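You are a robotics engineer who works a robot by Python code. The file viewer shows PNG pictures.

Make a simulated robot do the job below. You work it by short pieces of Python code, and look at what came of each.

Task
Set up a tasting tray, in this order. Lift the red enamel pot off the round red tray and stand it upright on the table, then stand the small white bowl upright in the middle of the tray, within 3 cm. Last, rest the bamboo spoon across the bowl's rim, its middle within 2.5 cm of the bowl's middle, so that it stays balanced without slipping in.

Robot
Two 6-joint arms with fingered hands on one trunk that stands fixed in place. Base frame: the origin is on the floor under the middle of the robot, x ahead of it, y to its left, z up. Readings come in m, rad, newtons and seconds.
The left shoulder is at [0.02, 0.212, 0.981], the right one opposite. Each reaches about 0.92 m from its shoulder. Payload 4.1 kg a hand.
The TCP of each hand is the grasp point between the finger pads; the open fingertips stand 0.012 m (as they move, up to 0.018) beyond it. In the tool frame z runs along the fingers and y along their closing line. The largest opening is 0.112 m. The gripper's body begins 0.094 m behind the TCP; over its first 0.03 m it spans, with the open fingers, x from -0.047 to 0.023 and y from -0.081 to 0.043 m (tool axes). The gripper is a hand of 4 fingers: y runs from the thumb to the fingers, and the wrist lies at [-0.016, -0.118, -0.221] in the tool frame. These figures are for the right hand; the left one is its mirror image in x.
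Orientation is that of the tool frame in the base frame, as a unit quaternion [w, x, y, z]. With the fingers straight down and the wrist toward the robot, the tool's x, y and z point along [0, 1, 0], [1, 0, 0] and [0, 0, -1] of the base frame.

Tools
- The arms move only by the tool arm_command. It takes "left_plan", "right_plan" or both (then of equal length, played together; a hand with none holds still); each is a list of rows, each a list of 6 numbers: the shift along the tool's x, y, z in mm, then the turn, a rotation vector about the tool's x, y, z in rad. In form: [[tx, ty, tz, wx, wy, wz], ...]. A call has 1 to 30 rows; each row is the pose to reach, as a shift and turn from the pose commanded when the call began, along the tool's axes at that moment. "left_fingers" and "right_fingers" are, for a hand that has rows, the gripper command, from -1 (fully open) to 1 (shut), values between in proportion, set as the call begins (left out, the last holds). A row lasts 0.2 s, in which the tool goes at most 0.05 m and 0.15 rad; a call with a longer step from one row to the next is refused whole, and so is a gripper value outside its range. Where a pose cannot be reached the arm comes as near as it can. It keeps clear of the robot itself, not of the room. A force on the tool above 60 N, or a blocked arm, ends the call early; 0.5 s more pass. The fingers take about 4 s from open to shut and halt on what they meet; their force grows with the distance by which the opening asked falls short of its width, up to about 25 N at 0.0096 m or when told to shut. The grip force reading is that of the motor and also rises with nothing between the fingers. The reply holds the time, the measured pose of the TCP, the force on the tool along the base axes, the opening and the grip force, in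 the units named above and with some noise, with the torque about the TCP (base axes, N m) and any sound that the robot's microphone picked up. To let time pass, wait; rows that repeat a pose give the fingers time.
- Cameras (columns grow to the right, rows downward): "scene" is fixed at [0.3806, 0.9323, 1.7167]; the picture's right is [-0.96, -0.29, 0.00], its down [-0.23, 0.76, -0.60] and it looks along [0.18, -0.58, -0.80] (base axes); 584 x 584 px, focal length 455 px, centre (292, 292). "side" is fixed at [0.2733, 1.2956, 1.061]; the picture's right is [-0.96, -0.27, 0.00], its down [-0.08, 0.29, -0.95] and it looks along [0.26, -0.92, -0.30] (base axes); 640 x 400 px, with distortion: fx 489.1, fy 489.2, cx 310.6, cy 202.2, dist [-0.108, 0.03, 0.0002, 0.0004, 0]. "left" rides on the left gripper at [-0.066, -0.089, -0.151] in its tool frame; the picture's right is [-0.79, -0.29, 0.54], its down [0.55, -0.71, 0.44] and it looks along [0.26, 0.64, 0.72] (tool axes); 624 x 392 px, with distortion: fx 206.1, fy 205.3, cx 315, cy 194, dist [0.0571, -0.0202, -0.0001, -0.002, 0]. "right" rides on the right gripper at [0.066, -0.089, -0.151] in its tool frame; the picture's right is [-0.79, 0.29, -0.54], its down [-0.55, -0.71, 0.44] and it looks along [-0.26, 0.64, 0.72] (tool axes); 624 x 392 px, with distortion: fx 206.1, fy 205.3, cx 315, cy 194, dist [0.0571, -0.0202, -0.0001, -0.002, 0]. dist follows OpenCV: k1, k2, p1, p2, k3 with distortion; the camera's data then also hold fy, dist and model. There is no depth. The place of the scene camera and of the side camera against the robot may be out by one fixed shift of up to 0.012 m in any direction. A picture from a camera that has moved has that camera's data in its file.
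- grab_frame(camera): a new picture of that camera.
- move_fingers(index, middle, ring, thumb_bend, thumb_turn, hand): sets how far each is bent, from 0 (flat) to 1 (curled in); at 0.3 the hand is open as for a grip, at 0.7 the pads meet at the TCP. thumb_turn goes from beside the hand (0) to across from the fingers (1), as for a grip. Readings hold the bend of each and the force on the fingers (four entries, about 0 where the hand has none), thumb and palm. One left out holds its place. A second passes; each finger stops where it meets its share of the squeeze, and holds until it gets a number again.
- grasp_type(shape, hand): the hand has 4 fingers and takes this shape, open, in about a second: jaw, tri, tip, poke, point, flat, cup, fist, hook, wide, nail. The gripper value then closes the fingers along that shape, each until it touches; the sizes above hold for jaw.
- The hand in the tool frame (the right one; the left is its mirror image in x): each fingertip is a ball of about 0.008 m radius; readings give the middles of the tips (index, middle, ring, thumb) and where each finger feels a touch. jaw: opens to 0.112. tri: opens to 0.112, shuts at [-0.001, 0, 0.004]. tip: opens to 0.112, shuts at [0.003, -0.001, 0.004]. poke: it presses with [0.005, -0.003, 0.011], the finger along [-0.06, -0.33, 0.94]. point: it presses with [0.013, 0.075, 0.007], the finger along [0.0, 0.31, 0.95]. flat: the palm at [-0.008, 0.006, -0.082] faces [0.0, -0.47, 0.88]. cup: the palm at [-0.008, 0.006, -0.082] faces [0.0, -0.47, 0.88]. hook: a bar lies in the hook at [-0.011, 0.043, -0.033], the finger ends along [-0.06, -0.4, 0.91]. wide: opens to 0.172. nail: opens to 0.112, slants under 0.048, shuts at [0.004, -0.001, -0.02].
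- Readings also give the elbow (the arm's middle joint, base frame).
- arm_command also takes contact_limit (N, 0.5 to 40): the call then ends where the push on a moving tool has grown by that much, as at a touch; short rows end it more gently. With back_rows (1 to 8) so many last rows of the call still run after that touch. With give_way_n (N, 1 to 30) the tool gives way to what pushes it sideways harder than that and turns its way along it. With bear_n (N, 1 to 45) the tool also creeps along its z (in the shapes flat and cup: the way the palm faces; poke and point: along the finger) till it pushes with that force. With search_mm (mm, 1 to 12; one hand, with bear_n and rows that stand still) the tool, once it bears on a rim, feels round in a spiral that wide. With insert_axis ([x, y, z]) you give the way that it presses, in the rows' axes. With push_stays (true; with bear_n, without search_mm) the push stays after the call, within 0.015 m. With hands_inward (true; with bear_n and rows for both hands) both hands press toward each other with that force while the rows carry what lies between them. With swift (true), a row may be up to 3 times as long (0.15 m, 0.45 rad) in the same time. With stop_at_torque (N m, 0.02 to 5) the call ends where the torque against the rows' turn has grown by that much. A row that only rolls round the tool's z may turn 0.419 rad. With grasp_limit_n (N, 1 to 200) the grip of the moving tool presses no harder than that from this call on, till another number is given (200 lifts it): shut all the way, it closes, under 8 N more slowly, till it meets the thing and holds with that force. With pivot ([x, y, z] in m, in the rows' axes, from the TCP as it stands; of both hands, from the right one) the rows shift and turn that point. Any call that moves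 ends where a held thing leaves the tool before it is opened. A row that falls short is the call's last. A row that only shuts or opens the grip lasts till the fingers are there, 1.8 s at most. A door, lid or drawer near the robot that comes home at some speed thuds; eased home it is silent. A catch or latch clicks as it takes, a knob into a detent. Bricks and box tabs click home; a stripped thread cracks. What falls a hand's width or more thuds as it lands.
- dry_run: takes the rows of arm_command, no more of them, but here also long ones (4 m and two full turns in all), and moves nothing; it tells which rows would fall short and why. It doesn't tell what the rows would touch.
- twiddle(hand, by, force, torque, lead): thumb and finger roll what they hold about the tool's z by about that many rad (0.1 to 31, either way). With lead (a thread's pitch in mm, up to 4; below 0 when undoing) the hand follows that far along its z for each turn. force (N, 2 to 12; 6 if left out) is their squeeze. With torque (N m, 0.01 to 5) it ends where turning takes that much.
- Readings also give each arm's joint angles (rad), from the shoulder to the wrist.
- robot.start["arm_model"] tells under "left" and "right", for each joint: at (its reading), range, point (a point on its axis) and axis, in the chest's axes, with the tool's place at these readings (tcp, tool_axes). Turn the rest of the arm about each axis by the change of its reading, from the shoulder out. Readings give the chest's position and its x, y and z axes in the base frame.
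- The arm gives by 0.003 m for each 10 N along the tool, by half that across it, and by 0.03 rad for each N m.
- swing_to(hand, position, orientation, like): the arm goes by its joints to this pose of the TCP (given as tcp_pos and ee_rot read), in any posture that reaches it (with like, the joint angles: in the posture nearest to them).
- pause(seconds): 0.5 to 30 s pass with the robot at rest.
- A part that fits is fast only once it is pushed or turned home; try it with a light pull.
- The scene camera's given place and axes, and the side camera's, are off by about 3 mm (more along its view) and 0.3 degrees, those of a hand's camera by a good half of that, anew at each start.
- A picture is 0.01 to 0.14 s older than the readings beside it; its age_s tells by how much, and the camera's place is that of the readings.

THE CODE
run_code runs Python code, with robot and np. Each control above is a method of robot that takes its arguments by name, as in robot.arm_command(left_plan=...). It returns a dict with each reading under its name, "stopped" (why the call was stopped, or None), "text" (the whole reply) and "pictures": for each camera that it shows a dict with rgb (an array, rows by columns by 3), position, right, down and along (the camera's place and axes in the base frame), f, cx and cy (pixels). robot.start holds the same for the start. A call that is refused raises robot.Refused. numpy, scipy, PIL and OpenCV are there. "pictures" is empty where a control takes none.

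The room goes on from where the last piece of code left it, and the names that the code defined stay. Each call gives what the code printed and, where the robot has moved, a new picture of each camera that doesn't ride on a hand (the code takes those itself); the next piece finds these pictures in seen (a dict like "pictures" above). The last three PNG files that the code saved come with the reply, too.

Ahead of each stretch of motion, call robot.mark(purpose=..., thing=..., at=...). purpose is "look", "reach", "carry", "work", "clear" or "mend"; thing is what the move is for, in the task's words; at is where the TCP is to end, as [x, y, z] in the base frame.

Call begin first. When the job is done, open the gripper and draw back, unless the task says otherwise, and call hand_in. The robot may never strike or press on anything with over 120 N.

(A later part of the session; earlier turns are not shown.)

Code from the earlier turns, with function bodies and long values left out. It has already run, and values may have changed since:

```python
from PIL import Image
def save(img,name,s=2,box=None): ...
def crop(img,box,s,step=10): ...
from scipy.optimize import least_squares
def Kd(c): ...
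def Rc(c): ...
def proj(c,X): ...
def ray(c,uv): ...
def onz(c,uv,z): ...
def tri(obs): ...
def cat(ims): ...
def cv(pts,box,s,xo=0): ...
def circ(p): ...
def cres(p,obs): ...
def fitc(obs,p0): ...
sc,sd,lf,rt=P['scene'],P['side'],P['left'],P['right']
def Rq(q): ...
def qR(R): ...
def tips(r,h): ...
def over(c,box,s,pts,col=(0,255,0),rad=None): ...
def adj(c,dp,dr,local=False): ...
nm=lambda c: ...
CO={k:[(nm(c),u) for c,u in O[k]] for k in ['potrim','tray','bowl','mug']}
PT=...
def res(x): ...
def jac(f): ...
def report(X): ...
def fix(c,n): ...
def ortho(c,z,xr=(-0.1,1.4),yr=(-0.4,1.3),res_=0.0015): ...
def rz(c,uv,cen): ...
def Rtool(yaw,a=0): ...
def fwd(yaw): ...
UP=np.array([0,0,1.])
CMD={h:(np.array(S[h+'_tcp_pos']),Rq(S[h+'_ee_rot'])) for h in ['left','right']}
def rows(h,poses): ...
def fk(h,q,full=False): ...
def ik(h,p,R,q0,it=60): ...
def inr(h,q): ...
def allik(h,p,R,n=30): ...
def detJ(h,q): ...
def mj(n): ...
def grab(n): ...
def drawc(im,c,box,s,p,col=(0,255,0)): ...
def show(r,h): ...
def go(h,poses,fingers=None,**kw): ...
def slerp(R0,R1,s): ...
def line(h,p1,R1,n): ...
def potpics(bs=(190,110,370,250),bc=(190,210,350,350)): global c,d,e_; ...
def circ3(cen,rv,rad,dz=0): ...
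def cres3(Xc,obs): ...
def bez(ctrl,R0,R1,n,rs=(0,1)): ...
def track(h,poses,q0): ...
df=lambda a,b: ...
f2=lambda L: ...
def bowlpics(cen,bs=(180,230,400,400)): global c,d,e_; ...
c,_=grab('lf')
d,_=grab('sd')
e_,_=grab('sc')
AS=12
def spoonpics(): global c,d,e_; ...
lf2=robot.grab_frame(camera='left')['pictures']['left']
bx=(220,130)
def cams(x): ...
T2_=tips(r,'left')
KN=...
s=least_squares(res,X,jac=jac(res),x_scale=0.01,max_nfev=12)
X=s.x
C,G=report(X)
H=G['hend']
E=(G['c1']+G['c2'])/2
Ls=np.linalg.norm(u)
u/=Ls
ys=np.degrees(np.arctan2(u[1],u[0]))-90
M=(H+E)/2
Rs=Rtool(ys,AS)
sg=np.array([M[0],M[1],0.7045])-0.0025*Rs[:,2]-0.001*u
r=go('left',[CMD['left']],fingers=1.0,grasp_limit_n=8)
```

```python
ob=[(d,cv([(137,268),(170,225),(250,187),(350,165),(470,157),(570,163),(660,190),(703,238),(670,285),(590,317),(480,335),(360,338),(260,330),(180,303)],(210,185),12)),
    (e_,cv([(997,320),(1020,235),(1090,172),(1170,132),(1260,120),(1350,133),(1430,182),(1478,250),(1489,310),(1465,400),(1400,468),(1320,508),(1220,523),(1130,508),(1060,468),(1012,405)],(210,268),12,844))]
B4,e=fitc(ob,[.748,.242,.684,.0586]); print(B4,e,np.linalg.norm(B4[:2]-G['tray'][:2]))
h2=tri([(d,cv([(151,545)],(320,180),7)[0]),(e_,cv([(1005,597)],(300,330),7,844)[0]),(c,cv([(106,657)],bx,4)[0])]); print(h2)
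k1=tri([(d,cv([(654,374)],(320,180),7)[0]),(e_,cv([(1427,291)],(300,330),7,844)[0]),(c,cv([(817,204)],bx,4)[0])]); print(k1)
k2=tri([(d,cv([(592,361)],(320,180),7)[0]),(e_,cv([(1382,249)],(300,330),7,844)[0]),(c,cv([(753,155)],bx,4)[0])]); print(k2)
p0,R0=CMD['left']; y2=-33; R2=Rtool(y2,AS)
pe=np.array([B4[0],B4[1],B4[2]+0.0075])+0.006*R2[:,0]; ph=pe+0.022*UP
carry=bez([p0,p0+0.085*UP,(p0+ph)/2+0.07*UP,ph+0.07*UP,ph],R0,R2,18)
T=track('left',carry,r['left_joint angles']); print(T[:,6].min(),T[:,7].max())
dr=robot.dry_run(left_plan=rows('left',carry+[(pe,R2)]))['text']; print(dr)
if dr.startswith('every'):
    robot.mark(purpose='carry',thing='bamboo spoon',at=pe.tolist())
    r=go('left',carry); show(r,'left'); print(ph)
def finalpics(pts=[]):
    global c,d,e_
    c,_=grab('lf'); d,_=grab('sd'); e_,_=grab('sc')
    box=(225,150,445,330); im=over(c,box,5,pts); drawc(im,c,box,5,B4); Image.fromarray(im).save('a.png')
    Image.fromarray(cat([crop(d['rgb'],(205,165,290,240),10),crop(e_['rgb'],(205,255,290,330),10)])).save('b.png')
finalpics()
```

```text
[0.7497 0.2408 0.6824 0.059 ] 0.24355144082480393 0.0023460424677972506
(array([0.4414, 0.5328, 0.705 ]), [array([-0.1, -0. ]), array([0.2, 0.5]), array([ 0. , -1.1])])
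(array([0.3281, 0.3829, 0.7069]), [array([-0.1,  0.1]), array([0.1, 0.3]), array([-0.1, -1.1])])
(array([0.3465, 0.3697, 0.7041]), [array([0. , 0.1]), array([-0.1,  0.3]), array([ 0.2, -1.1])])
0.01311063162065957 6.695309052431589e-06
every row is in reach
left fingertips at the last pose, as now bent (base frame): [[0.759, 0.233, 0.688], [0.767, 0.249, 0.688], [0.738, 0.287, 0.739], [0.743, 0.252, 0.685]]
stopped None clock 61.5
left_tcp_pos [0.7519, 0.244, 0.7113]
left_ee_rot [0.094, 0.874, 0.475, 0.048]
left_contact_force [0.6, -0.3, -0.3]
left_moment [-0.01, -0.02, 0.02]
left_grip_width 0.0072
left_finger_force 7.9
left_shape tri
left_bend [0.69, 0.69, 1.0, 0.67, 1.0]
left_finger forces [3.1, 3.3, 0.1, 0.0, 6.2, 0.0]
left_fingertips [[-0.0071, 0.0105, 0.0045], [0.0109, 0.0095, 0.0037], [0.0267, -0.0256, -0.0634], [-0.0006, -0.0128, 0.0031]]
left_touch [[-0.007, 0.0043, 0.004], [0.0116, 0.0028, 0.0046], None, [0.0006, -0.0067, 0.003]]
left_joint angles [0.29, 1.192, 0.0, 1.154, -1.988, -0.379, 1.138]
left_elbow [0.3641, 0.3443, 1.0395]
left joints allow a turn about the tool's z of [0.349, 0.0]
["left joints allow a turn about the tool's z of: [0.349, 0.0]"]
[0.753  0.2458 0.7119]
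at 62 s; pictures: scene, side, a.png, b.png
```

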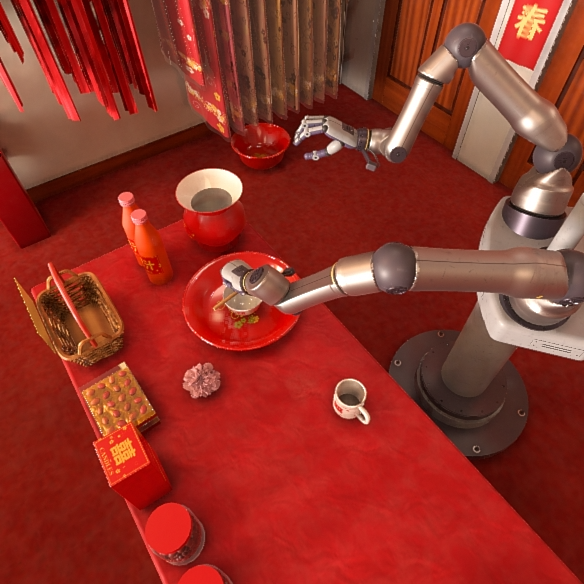

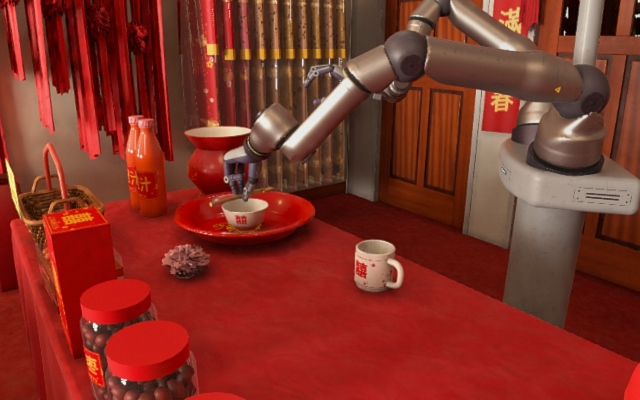

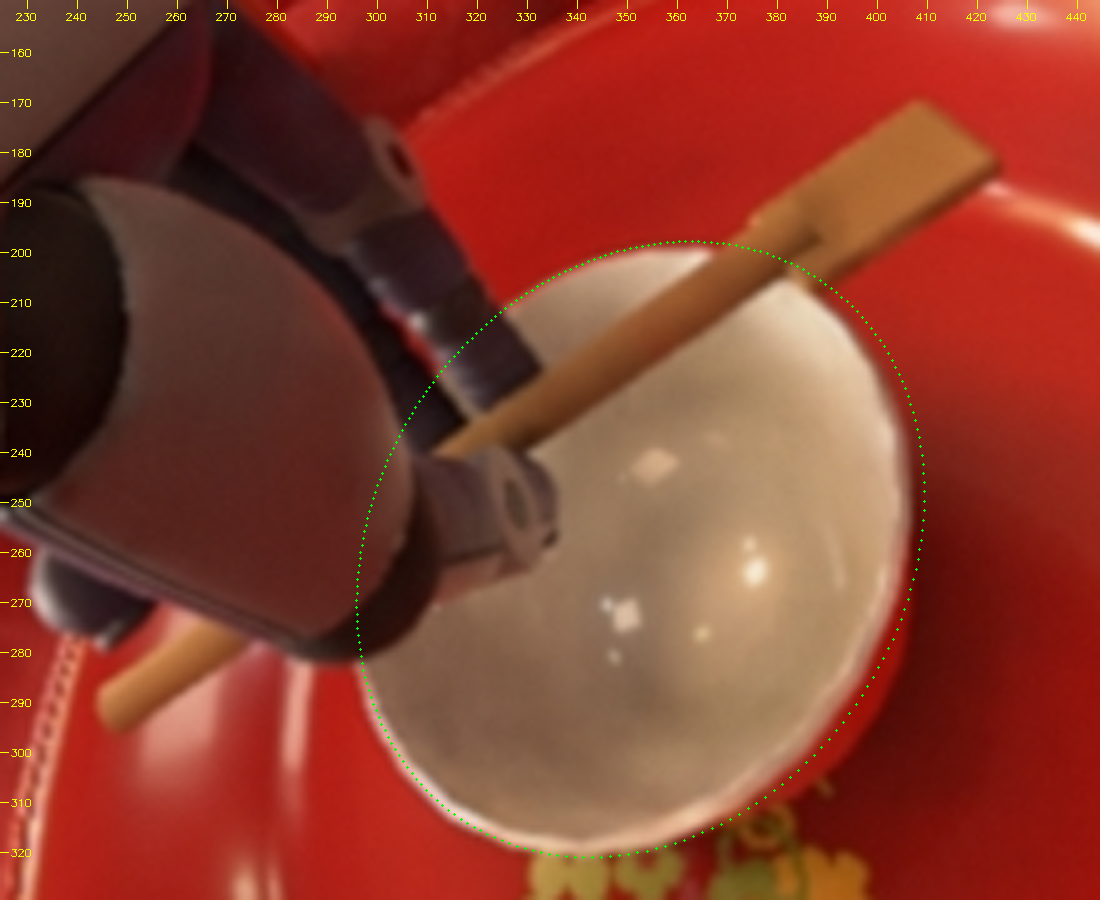

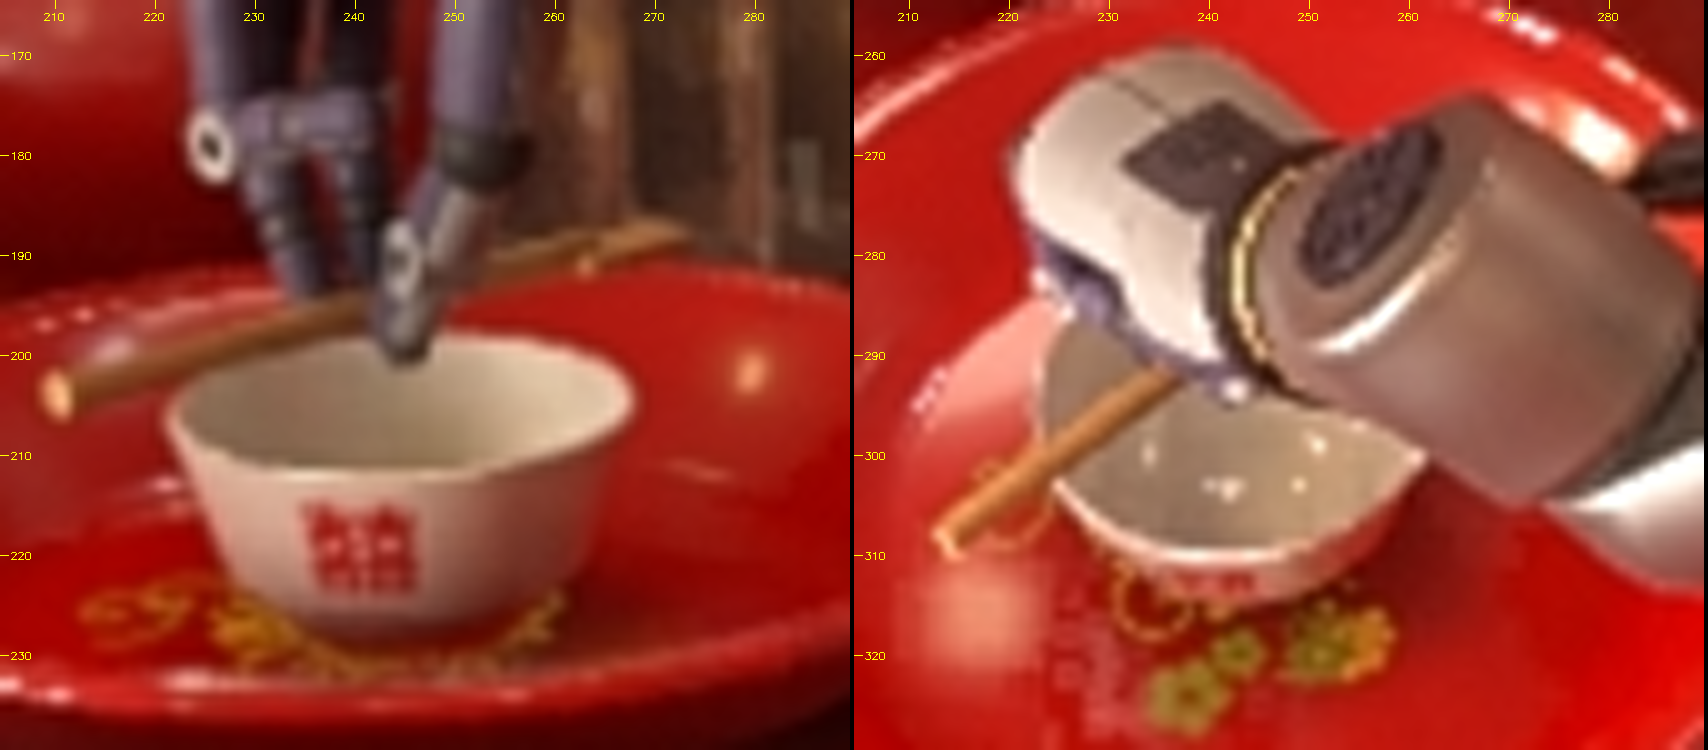

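```python
b5=(225,150)
oc=[(c,cv([(512,308),(570,272),(640,249),(700,248),(830,295),(875,360),(902,440),(908,520),(895,600),(860,680),(800,760),(720,822),(640,850),(570,855),(490,838),(420,790),(375,725),(360,675)],b5,5))]
for o in [oc,oc+ob]:
    f=lambda p:cres3(circ3(p[:3],[0,0],0.0587),o)
    s=least_squares(f,B4[:3],jac=jac(f)); print(s.x,np.sqrt(np.mean(s.fun**2)))
B5=s.x
h3=tri([(d,cv([(57,395)],(205,165),10)[0]),(e_,cv([(946,541)],(205,255),10,854)[0]),(c,cv([(109,716)],b5,5)[0])]); print(h3)
k3=tri([(d,cv([(694,238)],(205,165),10)[0]),(c,cv([(1003,166)],b5,5)[0])]); print(k3)
k4=tri([(d,cv([(647,221)],(205,165),10)[0]),(c,cv([(920,98)],b5,5)[0])]); print(k4)
k5=tri([(d,cv([(586,265)],(205,165),10)[0]),(c,cv([(801,279)],b5,5)[0])]); print('blade root near',k5)
pm,Rm=np.array(r['left_tcp_pos']),Rq(r['left_ee_rot'])
pg,Rg_=np.array([0.3893,0.4517,0.7076]),Rq([0.092,0.893,0.438,0.046])
for a_,b_ in [(h2,h3),(k1,k3),(k2,k4)]: print(Rg_.T@(a_[0]-pg),Rm.T@(b_[0]-pm))
E3=(k3[0]+k4[0])/2; M3=(E3+h3[0])/2; u3=(h3[0]-E3)/np.linalg.norm(h3[0]-E3); print(M3,u3,(k5[0]-M3)@u3, (M3-B5)@u3,(M3-B5)@np.cross(u3,UP))
```

```text
[0.7512 0.2421 0.6818] 0.40957394805761166
[0.7507 0.242  0.6826] 0.4318834609479219
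(array([0.7986, 0.3283, 0.7084]), [array([ 0. , -0.3]), array([-0.2,  0.1]), array([0.6, 0.3])])
(array([0.6973, 0.1705, 0.7103]), [array([-0., -0.]), array([0.2, 0. ])])
(array([0.7144, 0.1607, 0.7112]), [array([-0.3, -0.2]), array([1. , 0.3])])
blade root near (array([0.717 , 0.197 , 0.7091]), [array([-0.1, -0.1]), array([0.4, 0.1])])
[ 0.096  -0.0088  0.0009] [ 0.0961 -0.0071  0.001 ]
[-0.0919 -0.0063 -0.0007] [-0.0914 -0.0059  0.0003]
[-0.0911  0.0153  0.0067] [-0.0903  0.0135  0.0035]
[0.7522 0.2469 0.7095] [ 0.4952  0.8687 -0.0127] -0.06082550910724025 0.004717082247090194 -0.0011467529247161032
at 62 s; pictures: none, as the robot has not moved
```

```python
uh=u3*[1,1,0]; uh/=np.linalg.norm(uh)
dxy=(B5+0.009*uh-M3)*[1,1,0]; print(dxy)
p0,R0=CMD['left']; p1=p0+dxy-0.016*UP
ps=[(p0+(p1-p0)*s,R0) for s in [0.18,0.46,0.76,1.0]]+[(p1-z*UP,R0) for z in np.cumsum([2,1.5,1,1,1,1,0.8,0.7])/1000]
r=go('left',ps,contact_limit=1.0); show(r,'left')
finalpics()
```

```text
[ 0.0029  0.0029 -0.    ]
stopped stopped in row 9 (left hand): the force on the tool changed by as much as was asked; the commanded pose now lies on the row's line, as far along as the tool got clock 63.7
left_tcp_pos [0.756, 0.2487, 0.6906]
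left_ee_rot [0.093, 0.874, 0.475, 0.049]
left_contact_force [-0.8, -0.4, 0.0]
left_moment [0.01, 0.01, 0.0]
left_grip_width 0.0072
left_finger_force 7.7
left_shape tri
left_bend [0.69, 0.69, 1.0, 0.67, 1.0]
left_finger forces [3.0, 3.4, 0.0, 0.0, 6.3, 0.0]
left_fingertips [[-0.0071, 0.0105, 0.0045], [0.0109, 0.0095, 0.0037], [0.0267, -0.0256, -0.0634], [-0.0006, -0.0128, 0.0031]]
left_touch [[-0.0071, 0.0042, 0.0037], [0.0104, 0.0029, 0.0035], None, [0.0008, -0.0059, 0.0027]]
left_joint angles [0.304, 1.244, 0.0, 1.098, -1.995, -0.389, 1.134]
left_elbow [0.3683, 0.3436, 1.0215]
left joints allow a turn about the tool's z of [0.175, 0.0]
["left joints allow a turn about the tool's z of: [0.175, 0.0]", "stopped in row 9 (left hand): the force on the tool changed by as much as was asked; the commanded pose now lies on the row's line, as far along as the tool got"]
at 64 s; pictures: scene, side, a.png, b.png
```

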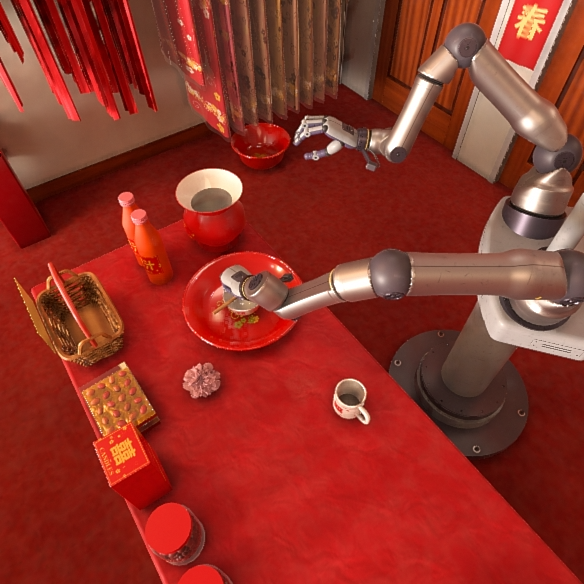

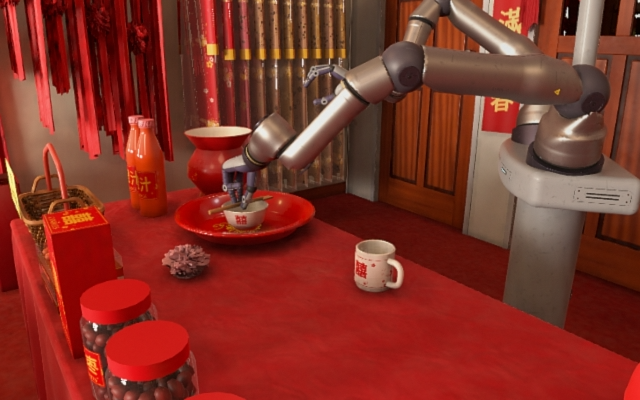

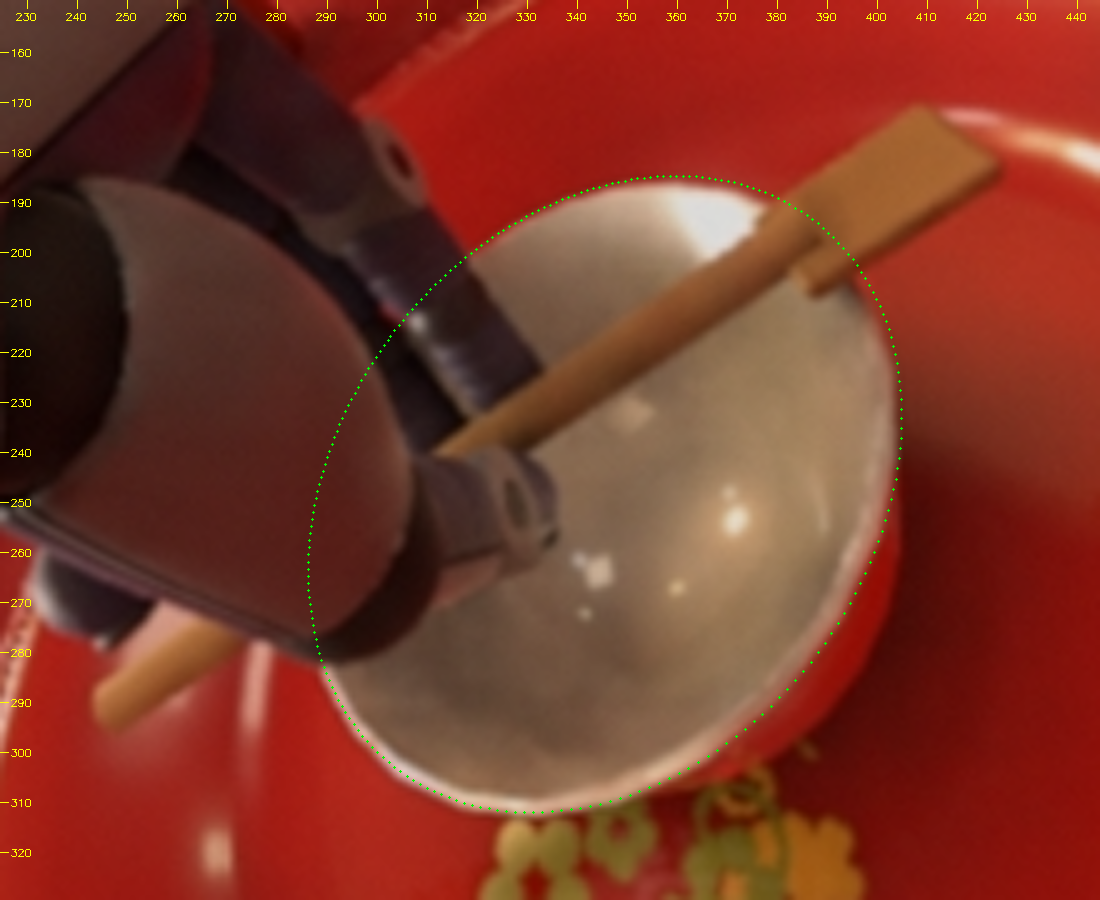

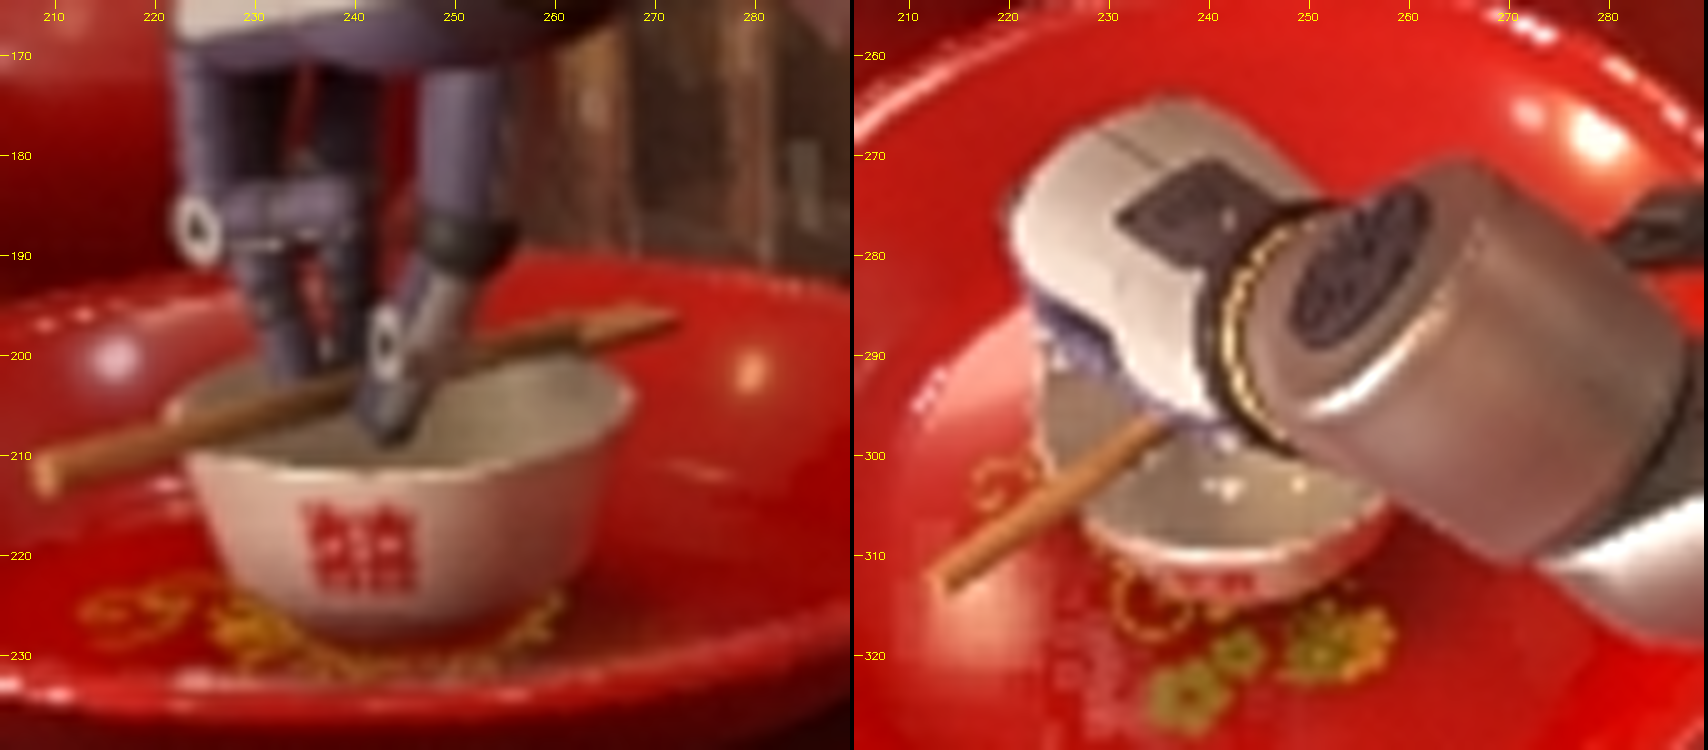

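```python
parkL=np.array([0.62,0.33,0.84])
robot.mark(purpose='clear',thing='bamboo spoon',at=parkL.tolist())
CMD['left']=(CMD['left'][0],R0)
r=go('left',[CMD['left']],fingers=0.4); show(r,'left')
finalpics()
p0,R0=CMD['left']
back=bez([p0,p0+0.07*UP,p0+0.12*UP+[-0.02,0.013,0],parkL],R0,Rtool(y2,AS+6),11,rs=(0.15,1))
T=track('left',back,r['left_joint angles']); print(T[:,6].min(),T[:,7].max(),np.abs(np.diff(T[:,:6],axis=0)).max())
print(robot.dry_run(left_plan=rows('left',back))['text'])
```

```text
stopped None clock 65.2
left_tcp_pos [0.756, 0.2487, 0.6904]
left_ee_rot [0.094, 0.874, 0.475, 0.049]
left_contact_force [-0.1, -0.3, -0.4]
left_mean force [0.03, -0.05, 0.44]
left_moment [0.0, 0.0, 0.02]
left_grip_width 0.0325
left_finger_force 0.1
left_shape tri
left_bend [0.58, 0.58, 0.94, 0.59, 1.0]
left_finger forces [0.1, 0.0, 0.0, 0.0, 0.0, 0.0]
left_fingertips [[-0.0078, 0.0245, 0.0034], [0.0108, 0.0236, 0.0035], [0.0265, -0.0227, -0.0464], [-0.0002, -0.0244, 0.0029]]
left_joint angles [0.304, 1.244, 0.0, 1.098, -1.995, -0.389, 1.134]
left_elbow [0.3683, 0.3436, 1.0215]
left joints allow a turn about the tool's z of [0.175, 0.0]
["left joints allow a turn about the tool's z of: [0.175, 0.0]"]
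0.012757410987542184 3.2047426561294374e-06 0.1381695476420125
every row is in reach
left fingertips at the last pose, as now bent (base frame): [[0.635, 0.31, 0.845], [0.646, 0.326, 0.845], [0.605, 0.371, 0.878], [0.601, 0.342, 0.83]]
at 65 s; pictures: scene, side, a.png, b.png
```

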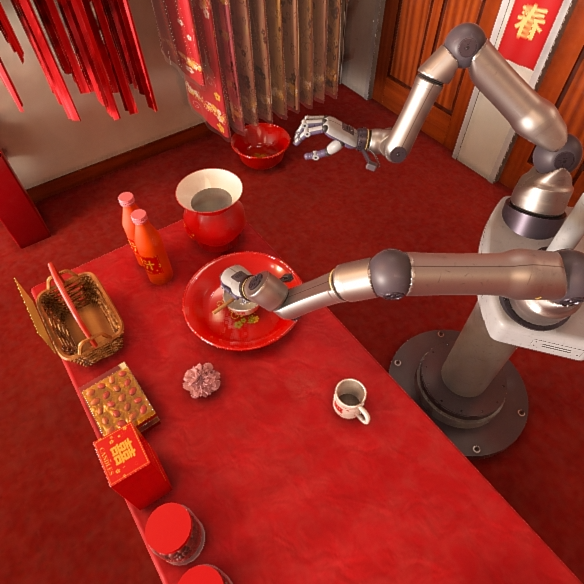

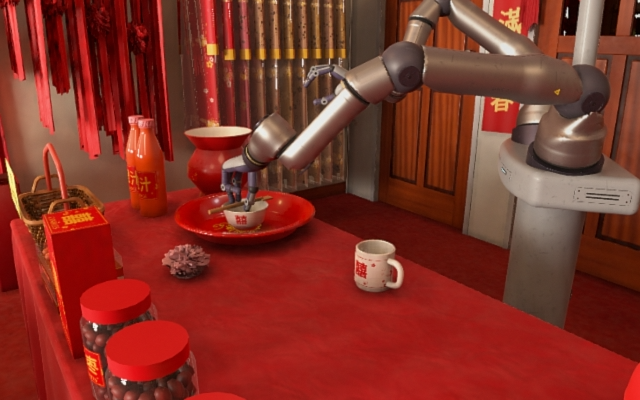

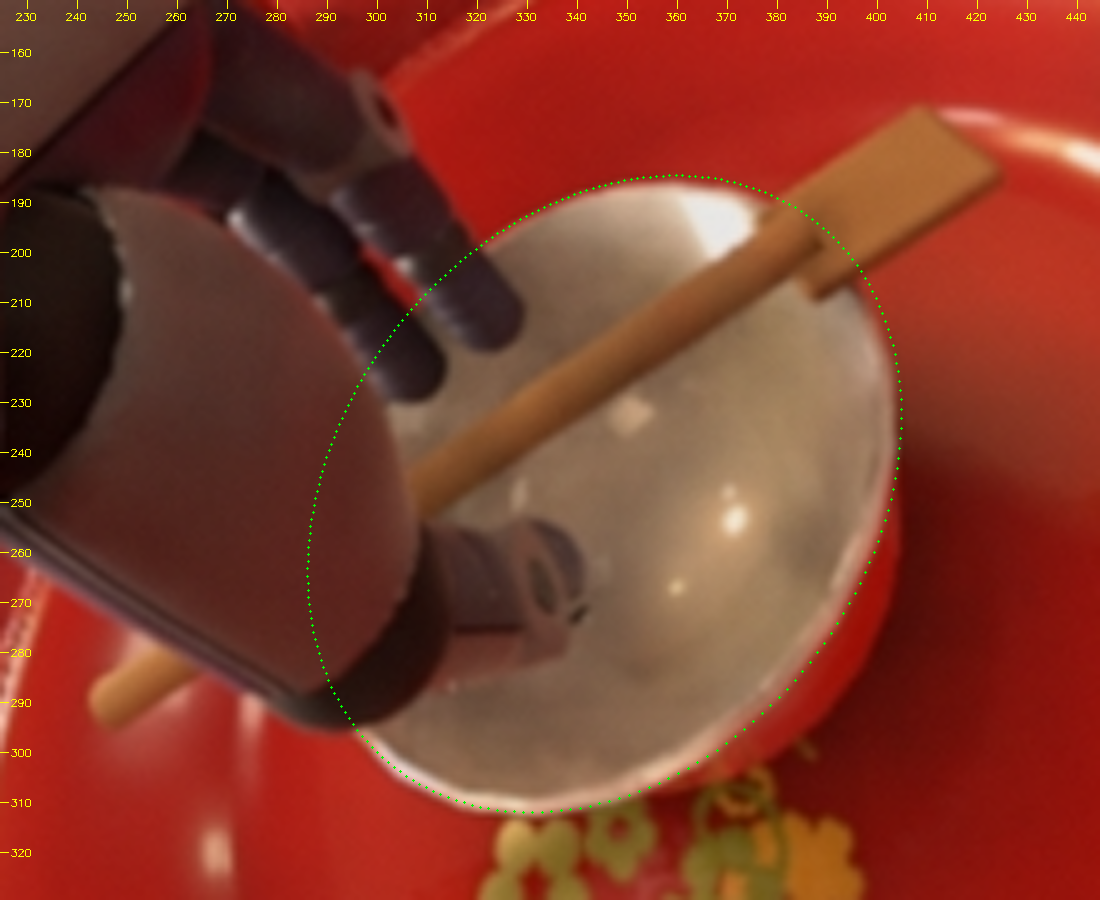

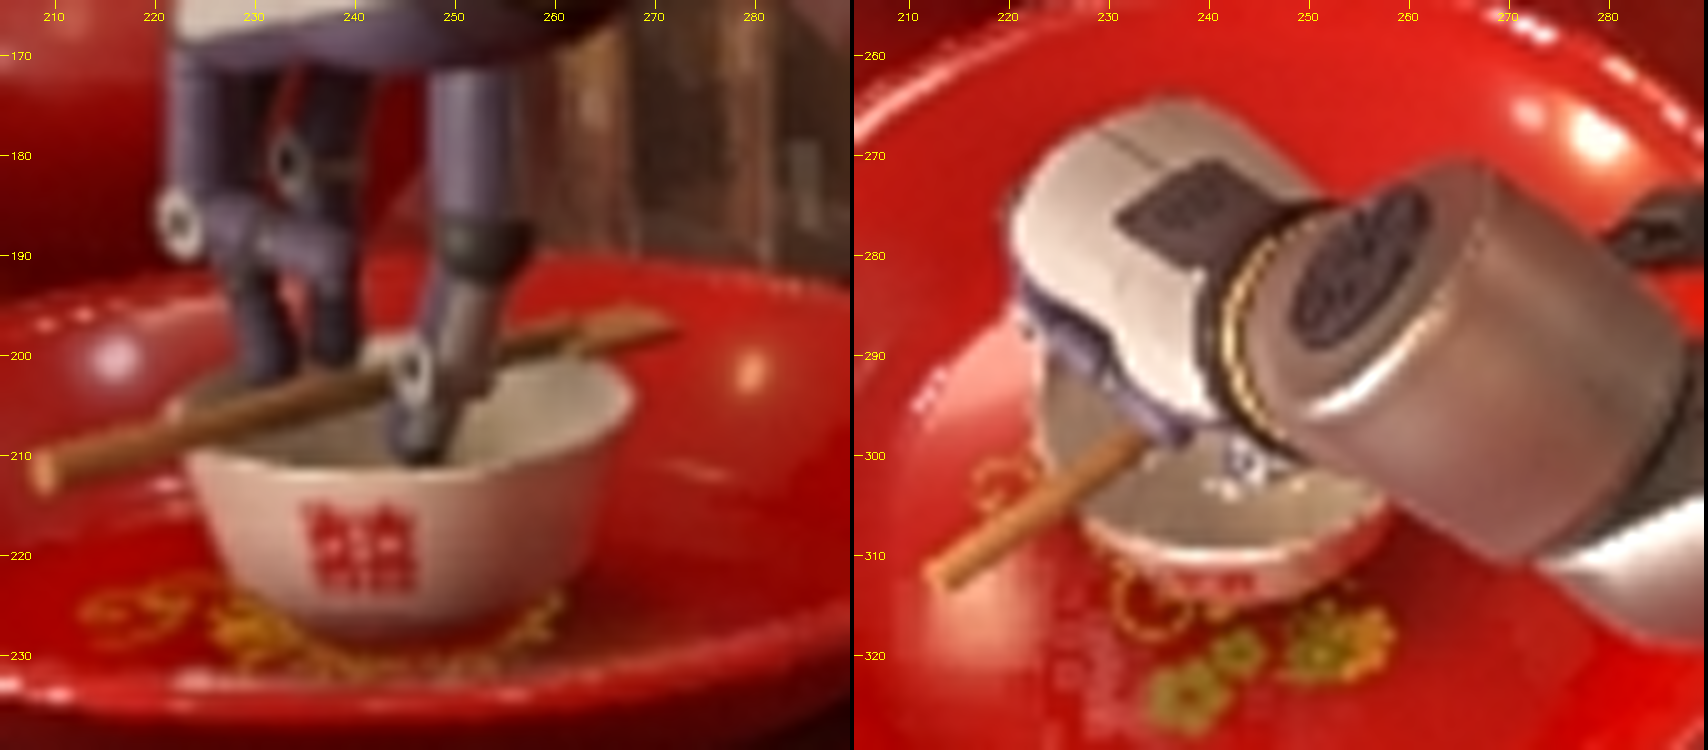

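```python
parkL=np.array([0.59,0.31,0.84])
back=bez([p0,p0+0.075*UP,p0+0.125*UP+[-0.02,0.013,0],parkL],R0,Rtool(y2,AS+6),12,rs=(0.15,1))
dr=robot.dry_run(left_plan=rows('left',back))['text']; print(dr)
if dr.startswith('every'):
    robot.mark(purpose='clear',thing='bamboo spoon',at=parkL.tolist())
    r=go('left',back,fingers=-1.0); show(r,'left')
c,_=grab('lf'); d,_=grab('sd'); e_,_=grab('sc')
Image.fromarray(cat([crop(d['rgb'],(200,175,285,240),10),crop(e_['rgb'],(205,262,290,327),10)])).save('a.png')
b1=(160,110,330,255); b2=(160,155,320,360); i1=crop(d['rgb'],b1,5); i2=crop(e_['rgb'],b2,4)
for p in [G['tray'],[.934,.002,.8215,.1],[*B5,.0587]]: drawc(i1,d,b1,5,p); drawc(i2,e_,b2,4,p)
Image.fromarray(cat([i1,i2])).save('b.png')
Image.fromarray(cat([df(e_['rgb'],sc['rgb']),df(d['rgb'],sd['rgb'])])).save('c.png')
```

```text
every row is in reach
left fingertips at the last pose, as now bent (base frame): [[0.605, 0.29, 0.845], [0.616, 0.306, 0.845], [0.575, 0.351, 0.878], [0.57, 0.322, 0.83]]
stopped None clock 67.9
left_tcp_pos [0.5885, 0.3095, 0.8409]
left_ee_rot [0.137, 0.867, 0.473, 0.075]
left_contact_force [-0.2, -1.0, 0.5]
left_moment [-0.03, 0.01, 0.0]
left_grip_width 0.1118
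left_finger_force 0.0
left_shape tri
left_bend [0.3, 0.3, 0.94, 0.3, 0.97]
left_finger forces [0.1, 0.0, 0.0, 0.0, 0.1, 0.0]
left_fingertips [[-0.0122, 0.0638, 0.0042], [0.0115, 0.0645, 0.0051], [0.0265, -0.0227, -0.0464], [-0.0001, -0.0654, 0.0016]]
left_joint angles [0.379, 0.579, 0.0, 2.007, -1.335, -0.49, 0.379]
left_elbow [0.2353, 0.3934, 1.2222]
left joints allow a turn about the tool's z of [1.396, -0.524]
["left joints allow a turn about the tool's z of: [1.396, -0.524]"]
at 68 s; pictures: scene, side, a.png, b.png, c.png
```

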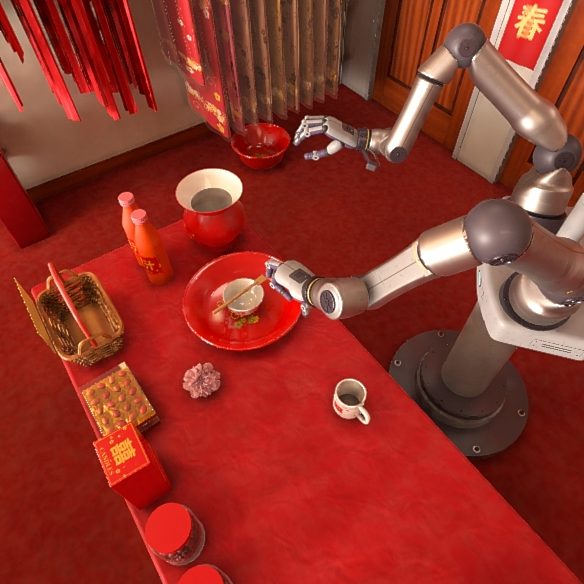

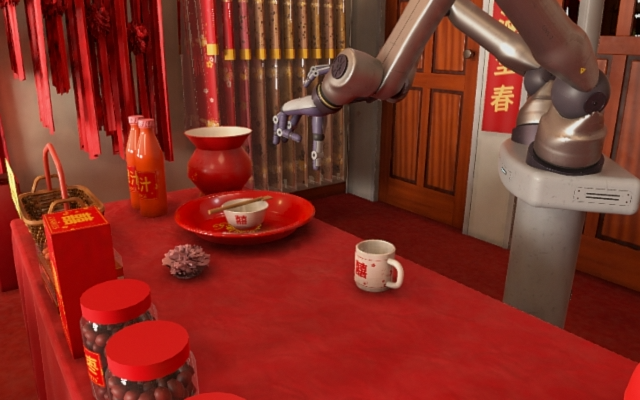

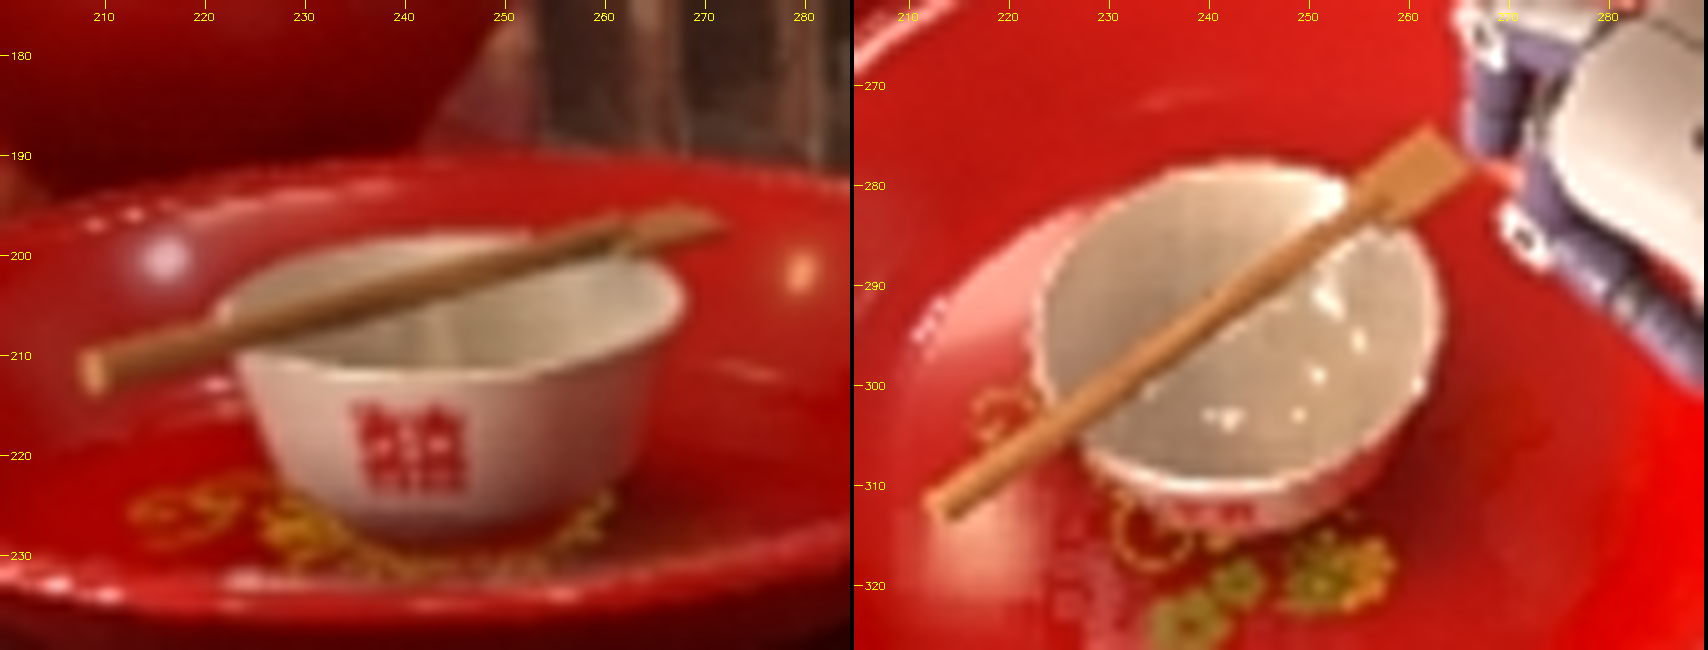

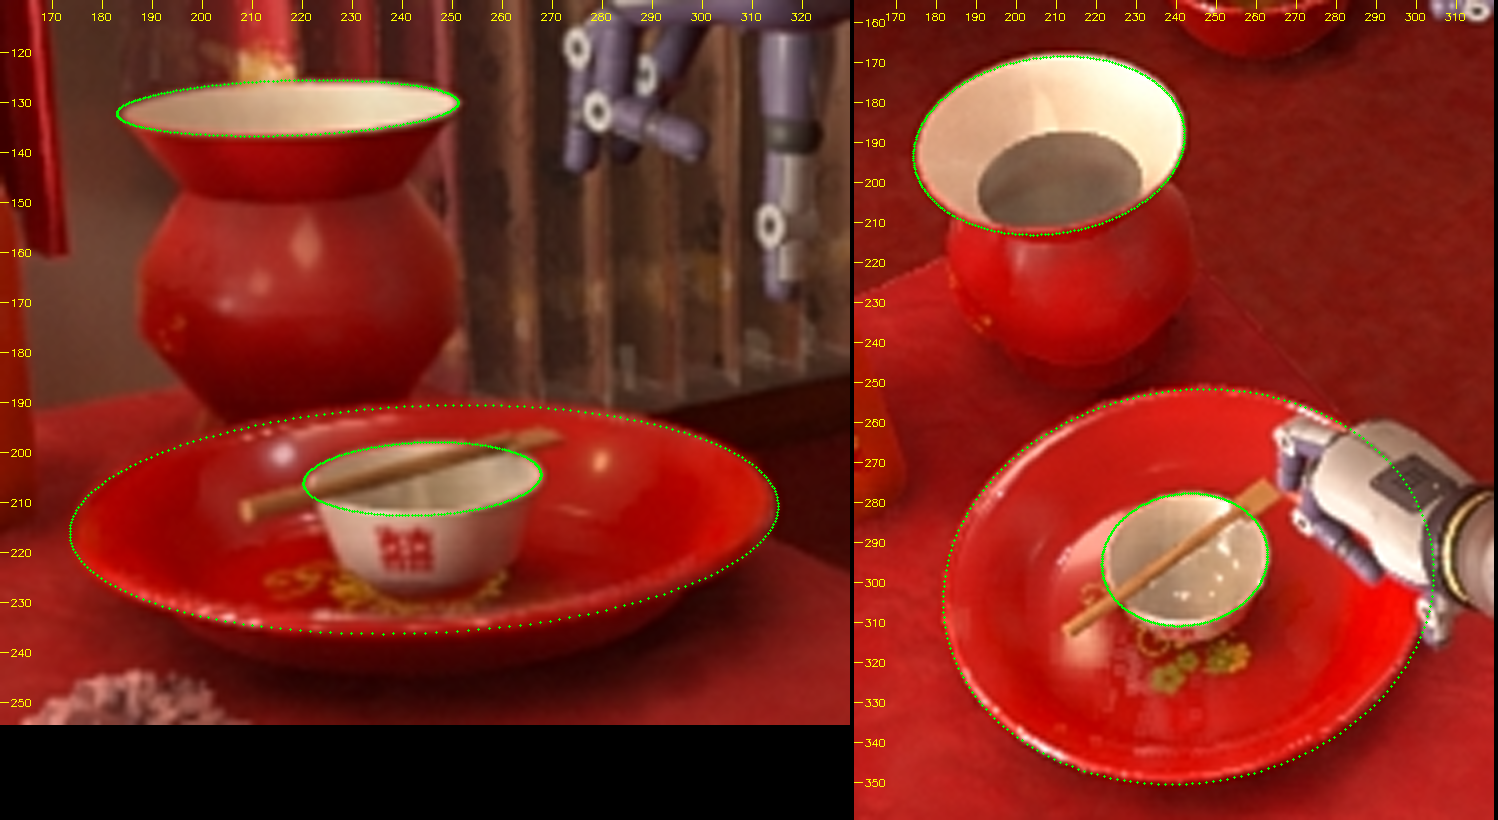

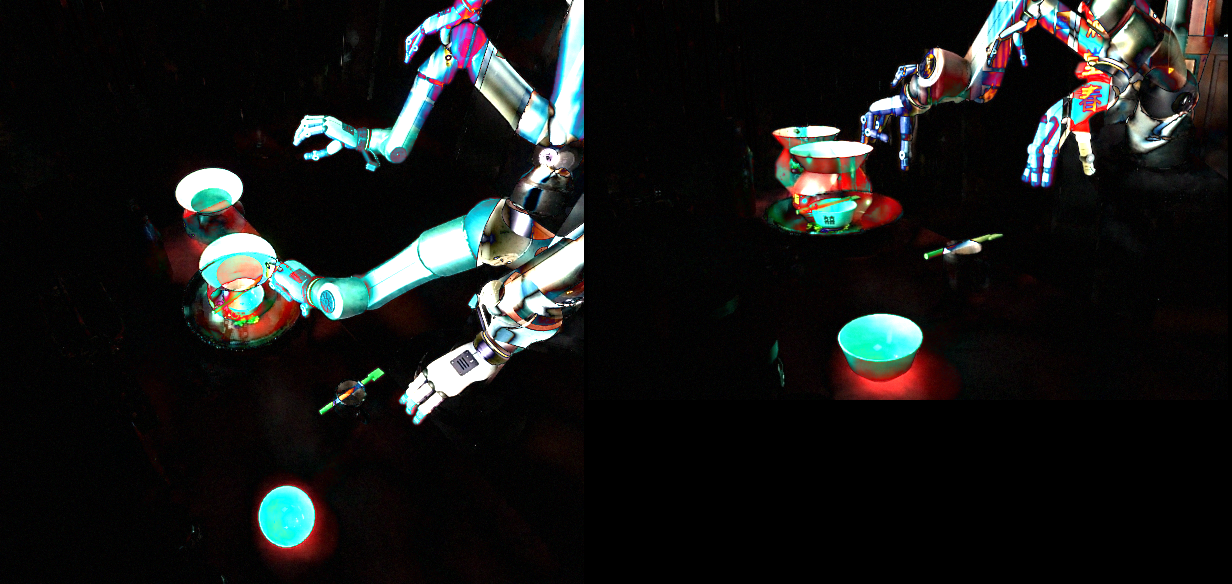

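```python
T3=lambda a,b:tri([(d,cv([a],(200,175),10)[0]),(e_,cv([b],(205,262),10,854)[0])])
hh=T3((94,372),(934,510)); ka=T3((730,226),(1472,168)); kb=T3((683,206),(1427,125)); print(hh,ka,kb)
Mf=(hh[0]+(ka[0]+kb[0])/2)/2
print('spoon-bowl',np.linalg.norm((Mf-B4[:3])[:2]),'bowl-tray',np.linalg.norm(B4[:2]-G['tray'][:2]),'pot-tray',np.linalg.norm(np.array([.934,.002])-G['tray'][:2]))
```

```text
(array([0.804 , 0.3283, 0.6882]), [array([-0.3, -0. ]), array([0.2, 0. ])]) (array([0.7019, 0.1712, 0.6864]), [array([-0.2, -0. ]), array([0.2, 0. ])]) (array([0.7192, 0.1601, 0.6871]), [array([-0.3, -0. ]), array([0.3, 0. ])])
spoon-bowl 0.00982004298810361 bowl-tray 0.0023460424677972506 pot-tray 0.303981014452726
at 68 s; pictures: none, as the robot has not moved
```

Request:
hand_in()

```text
Handed in.
```

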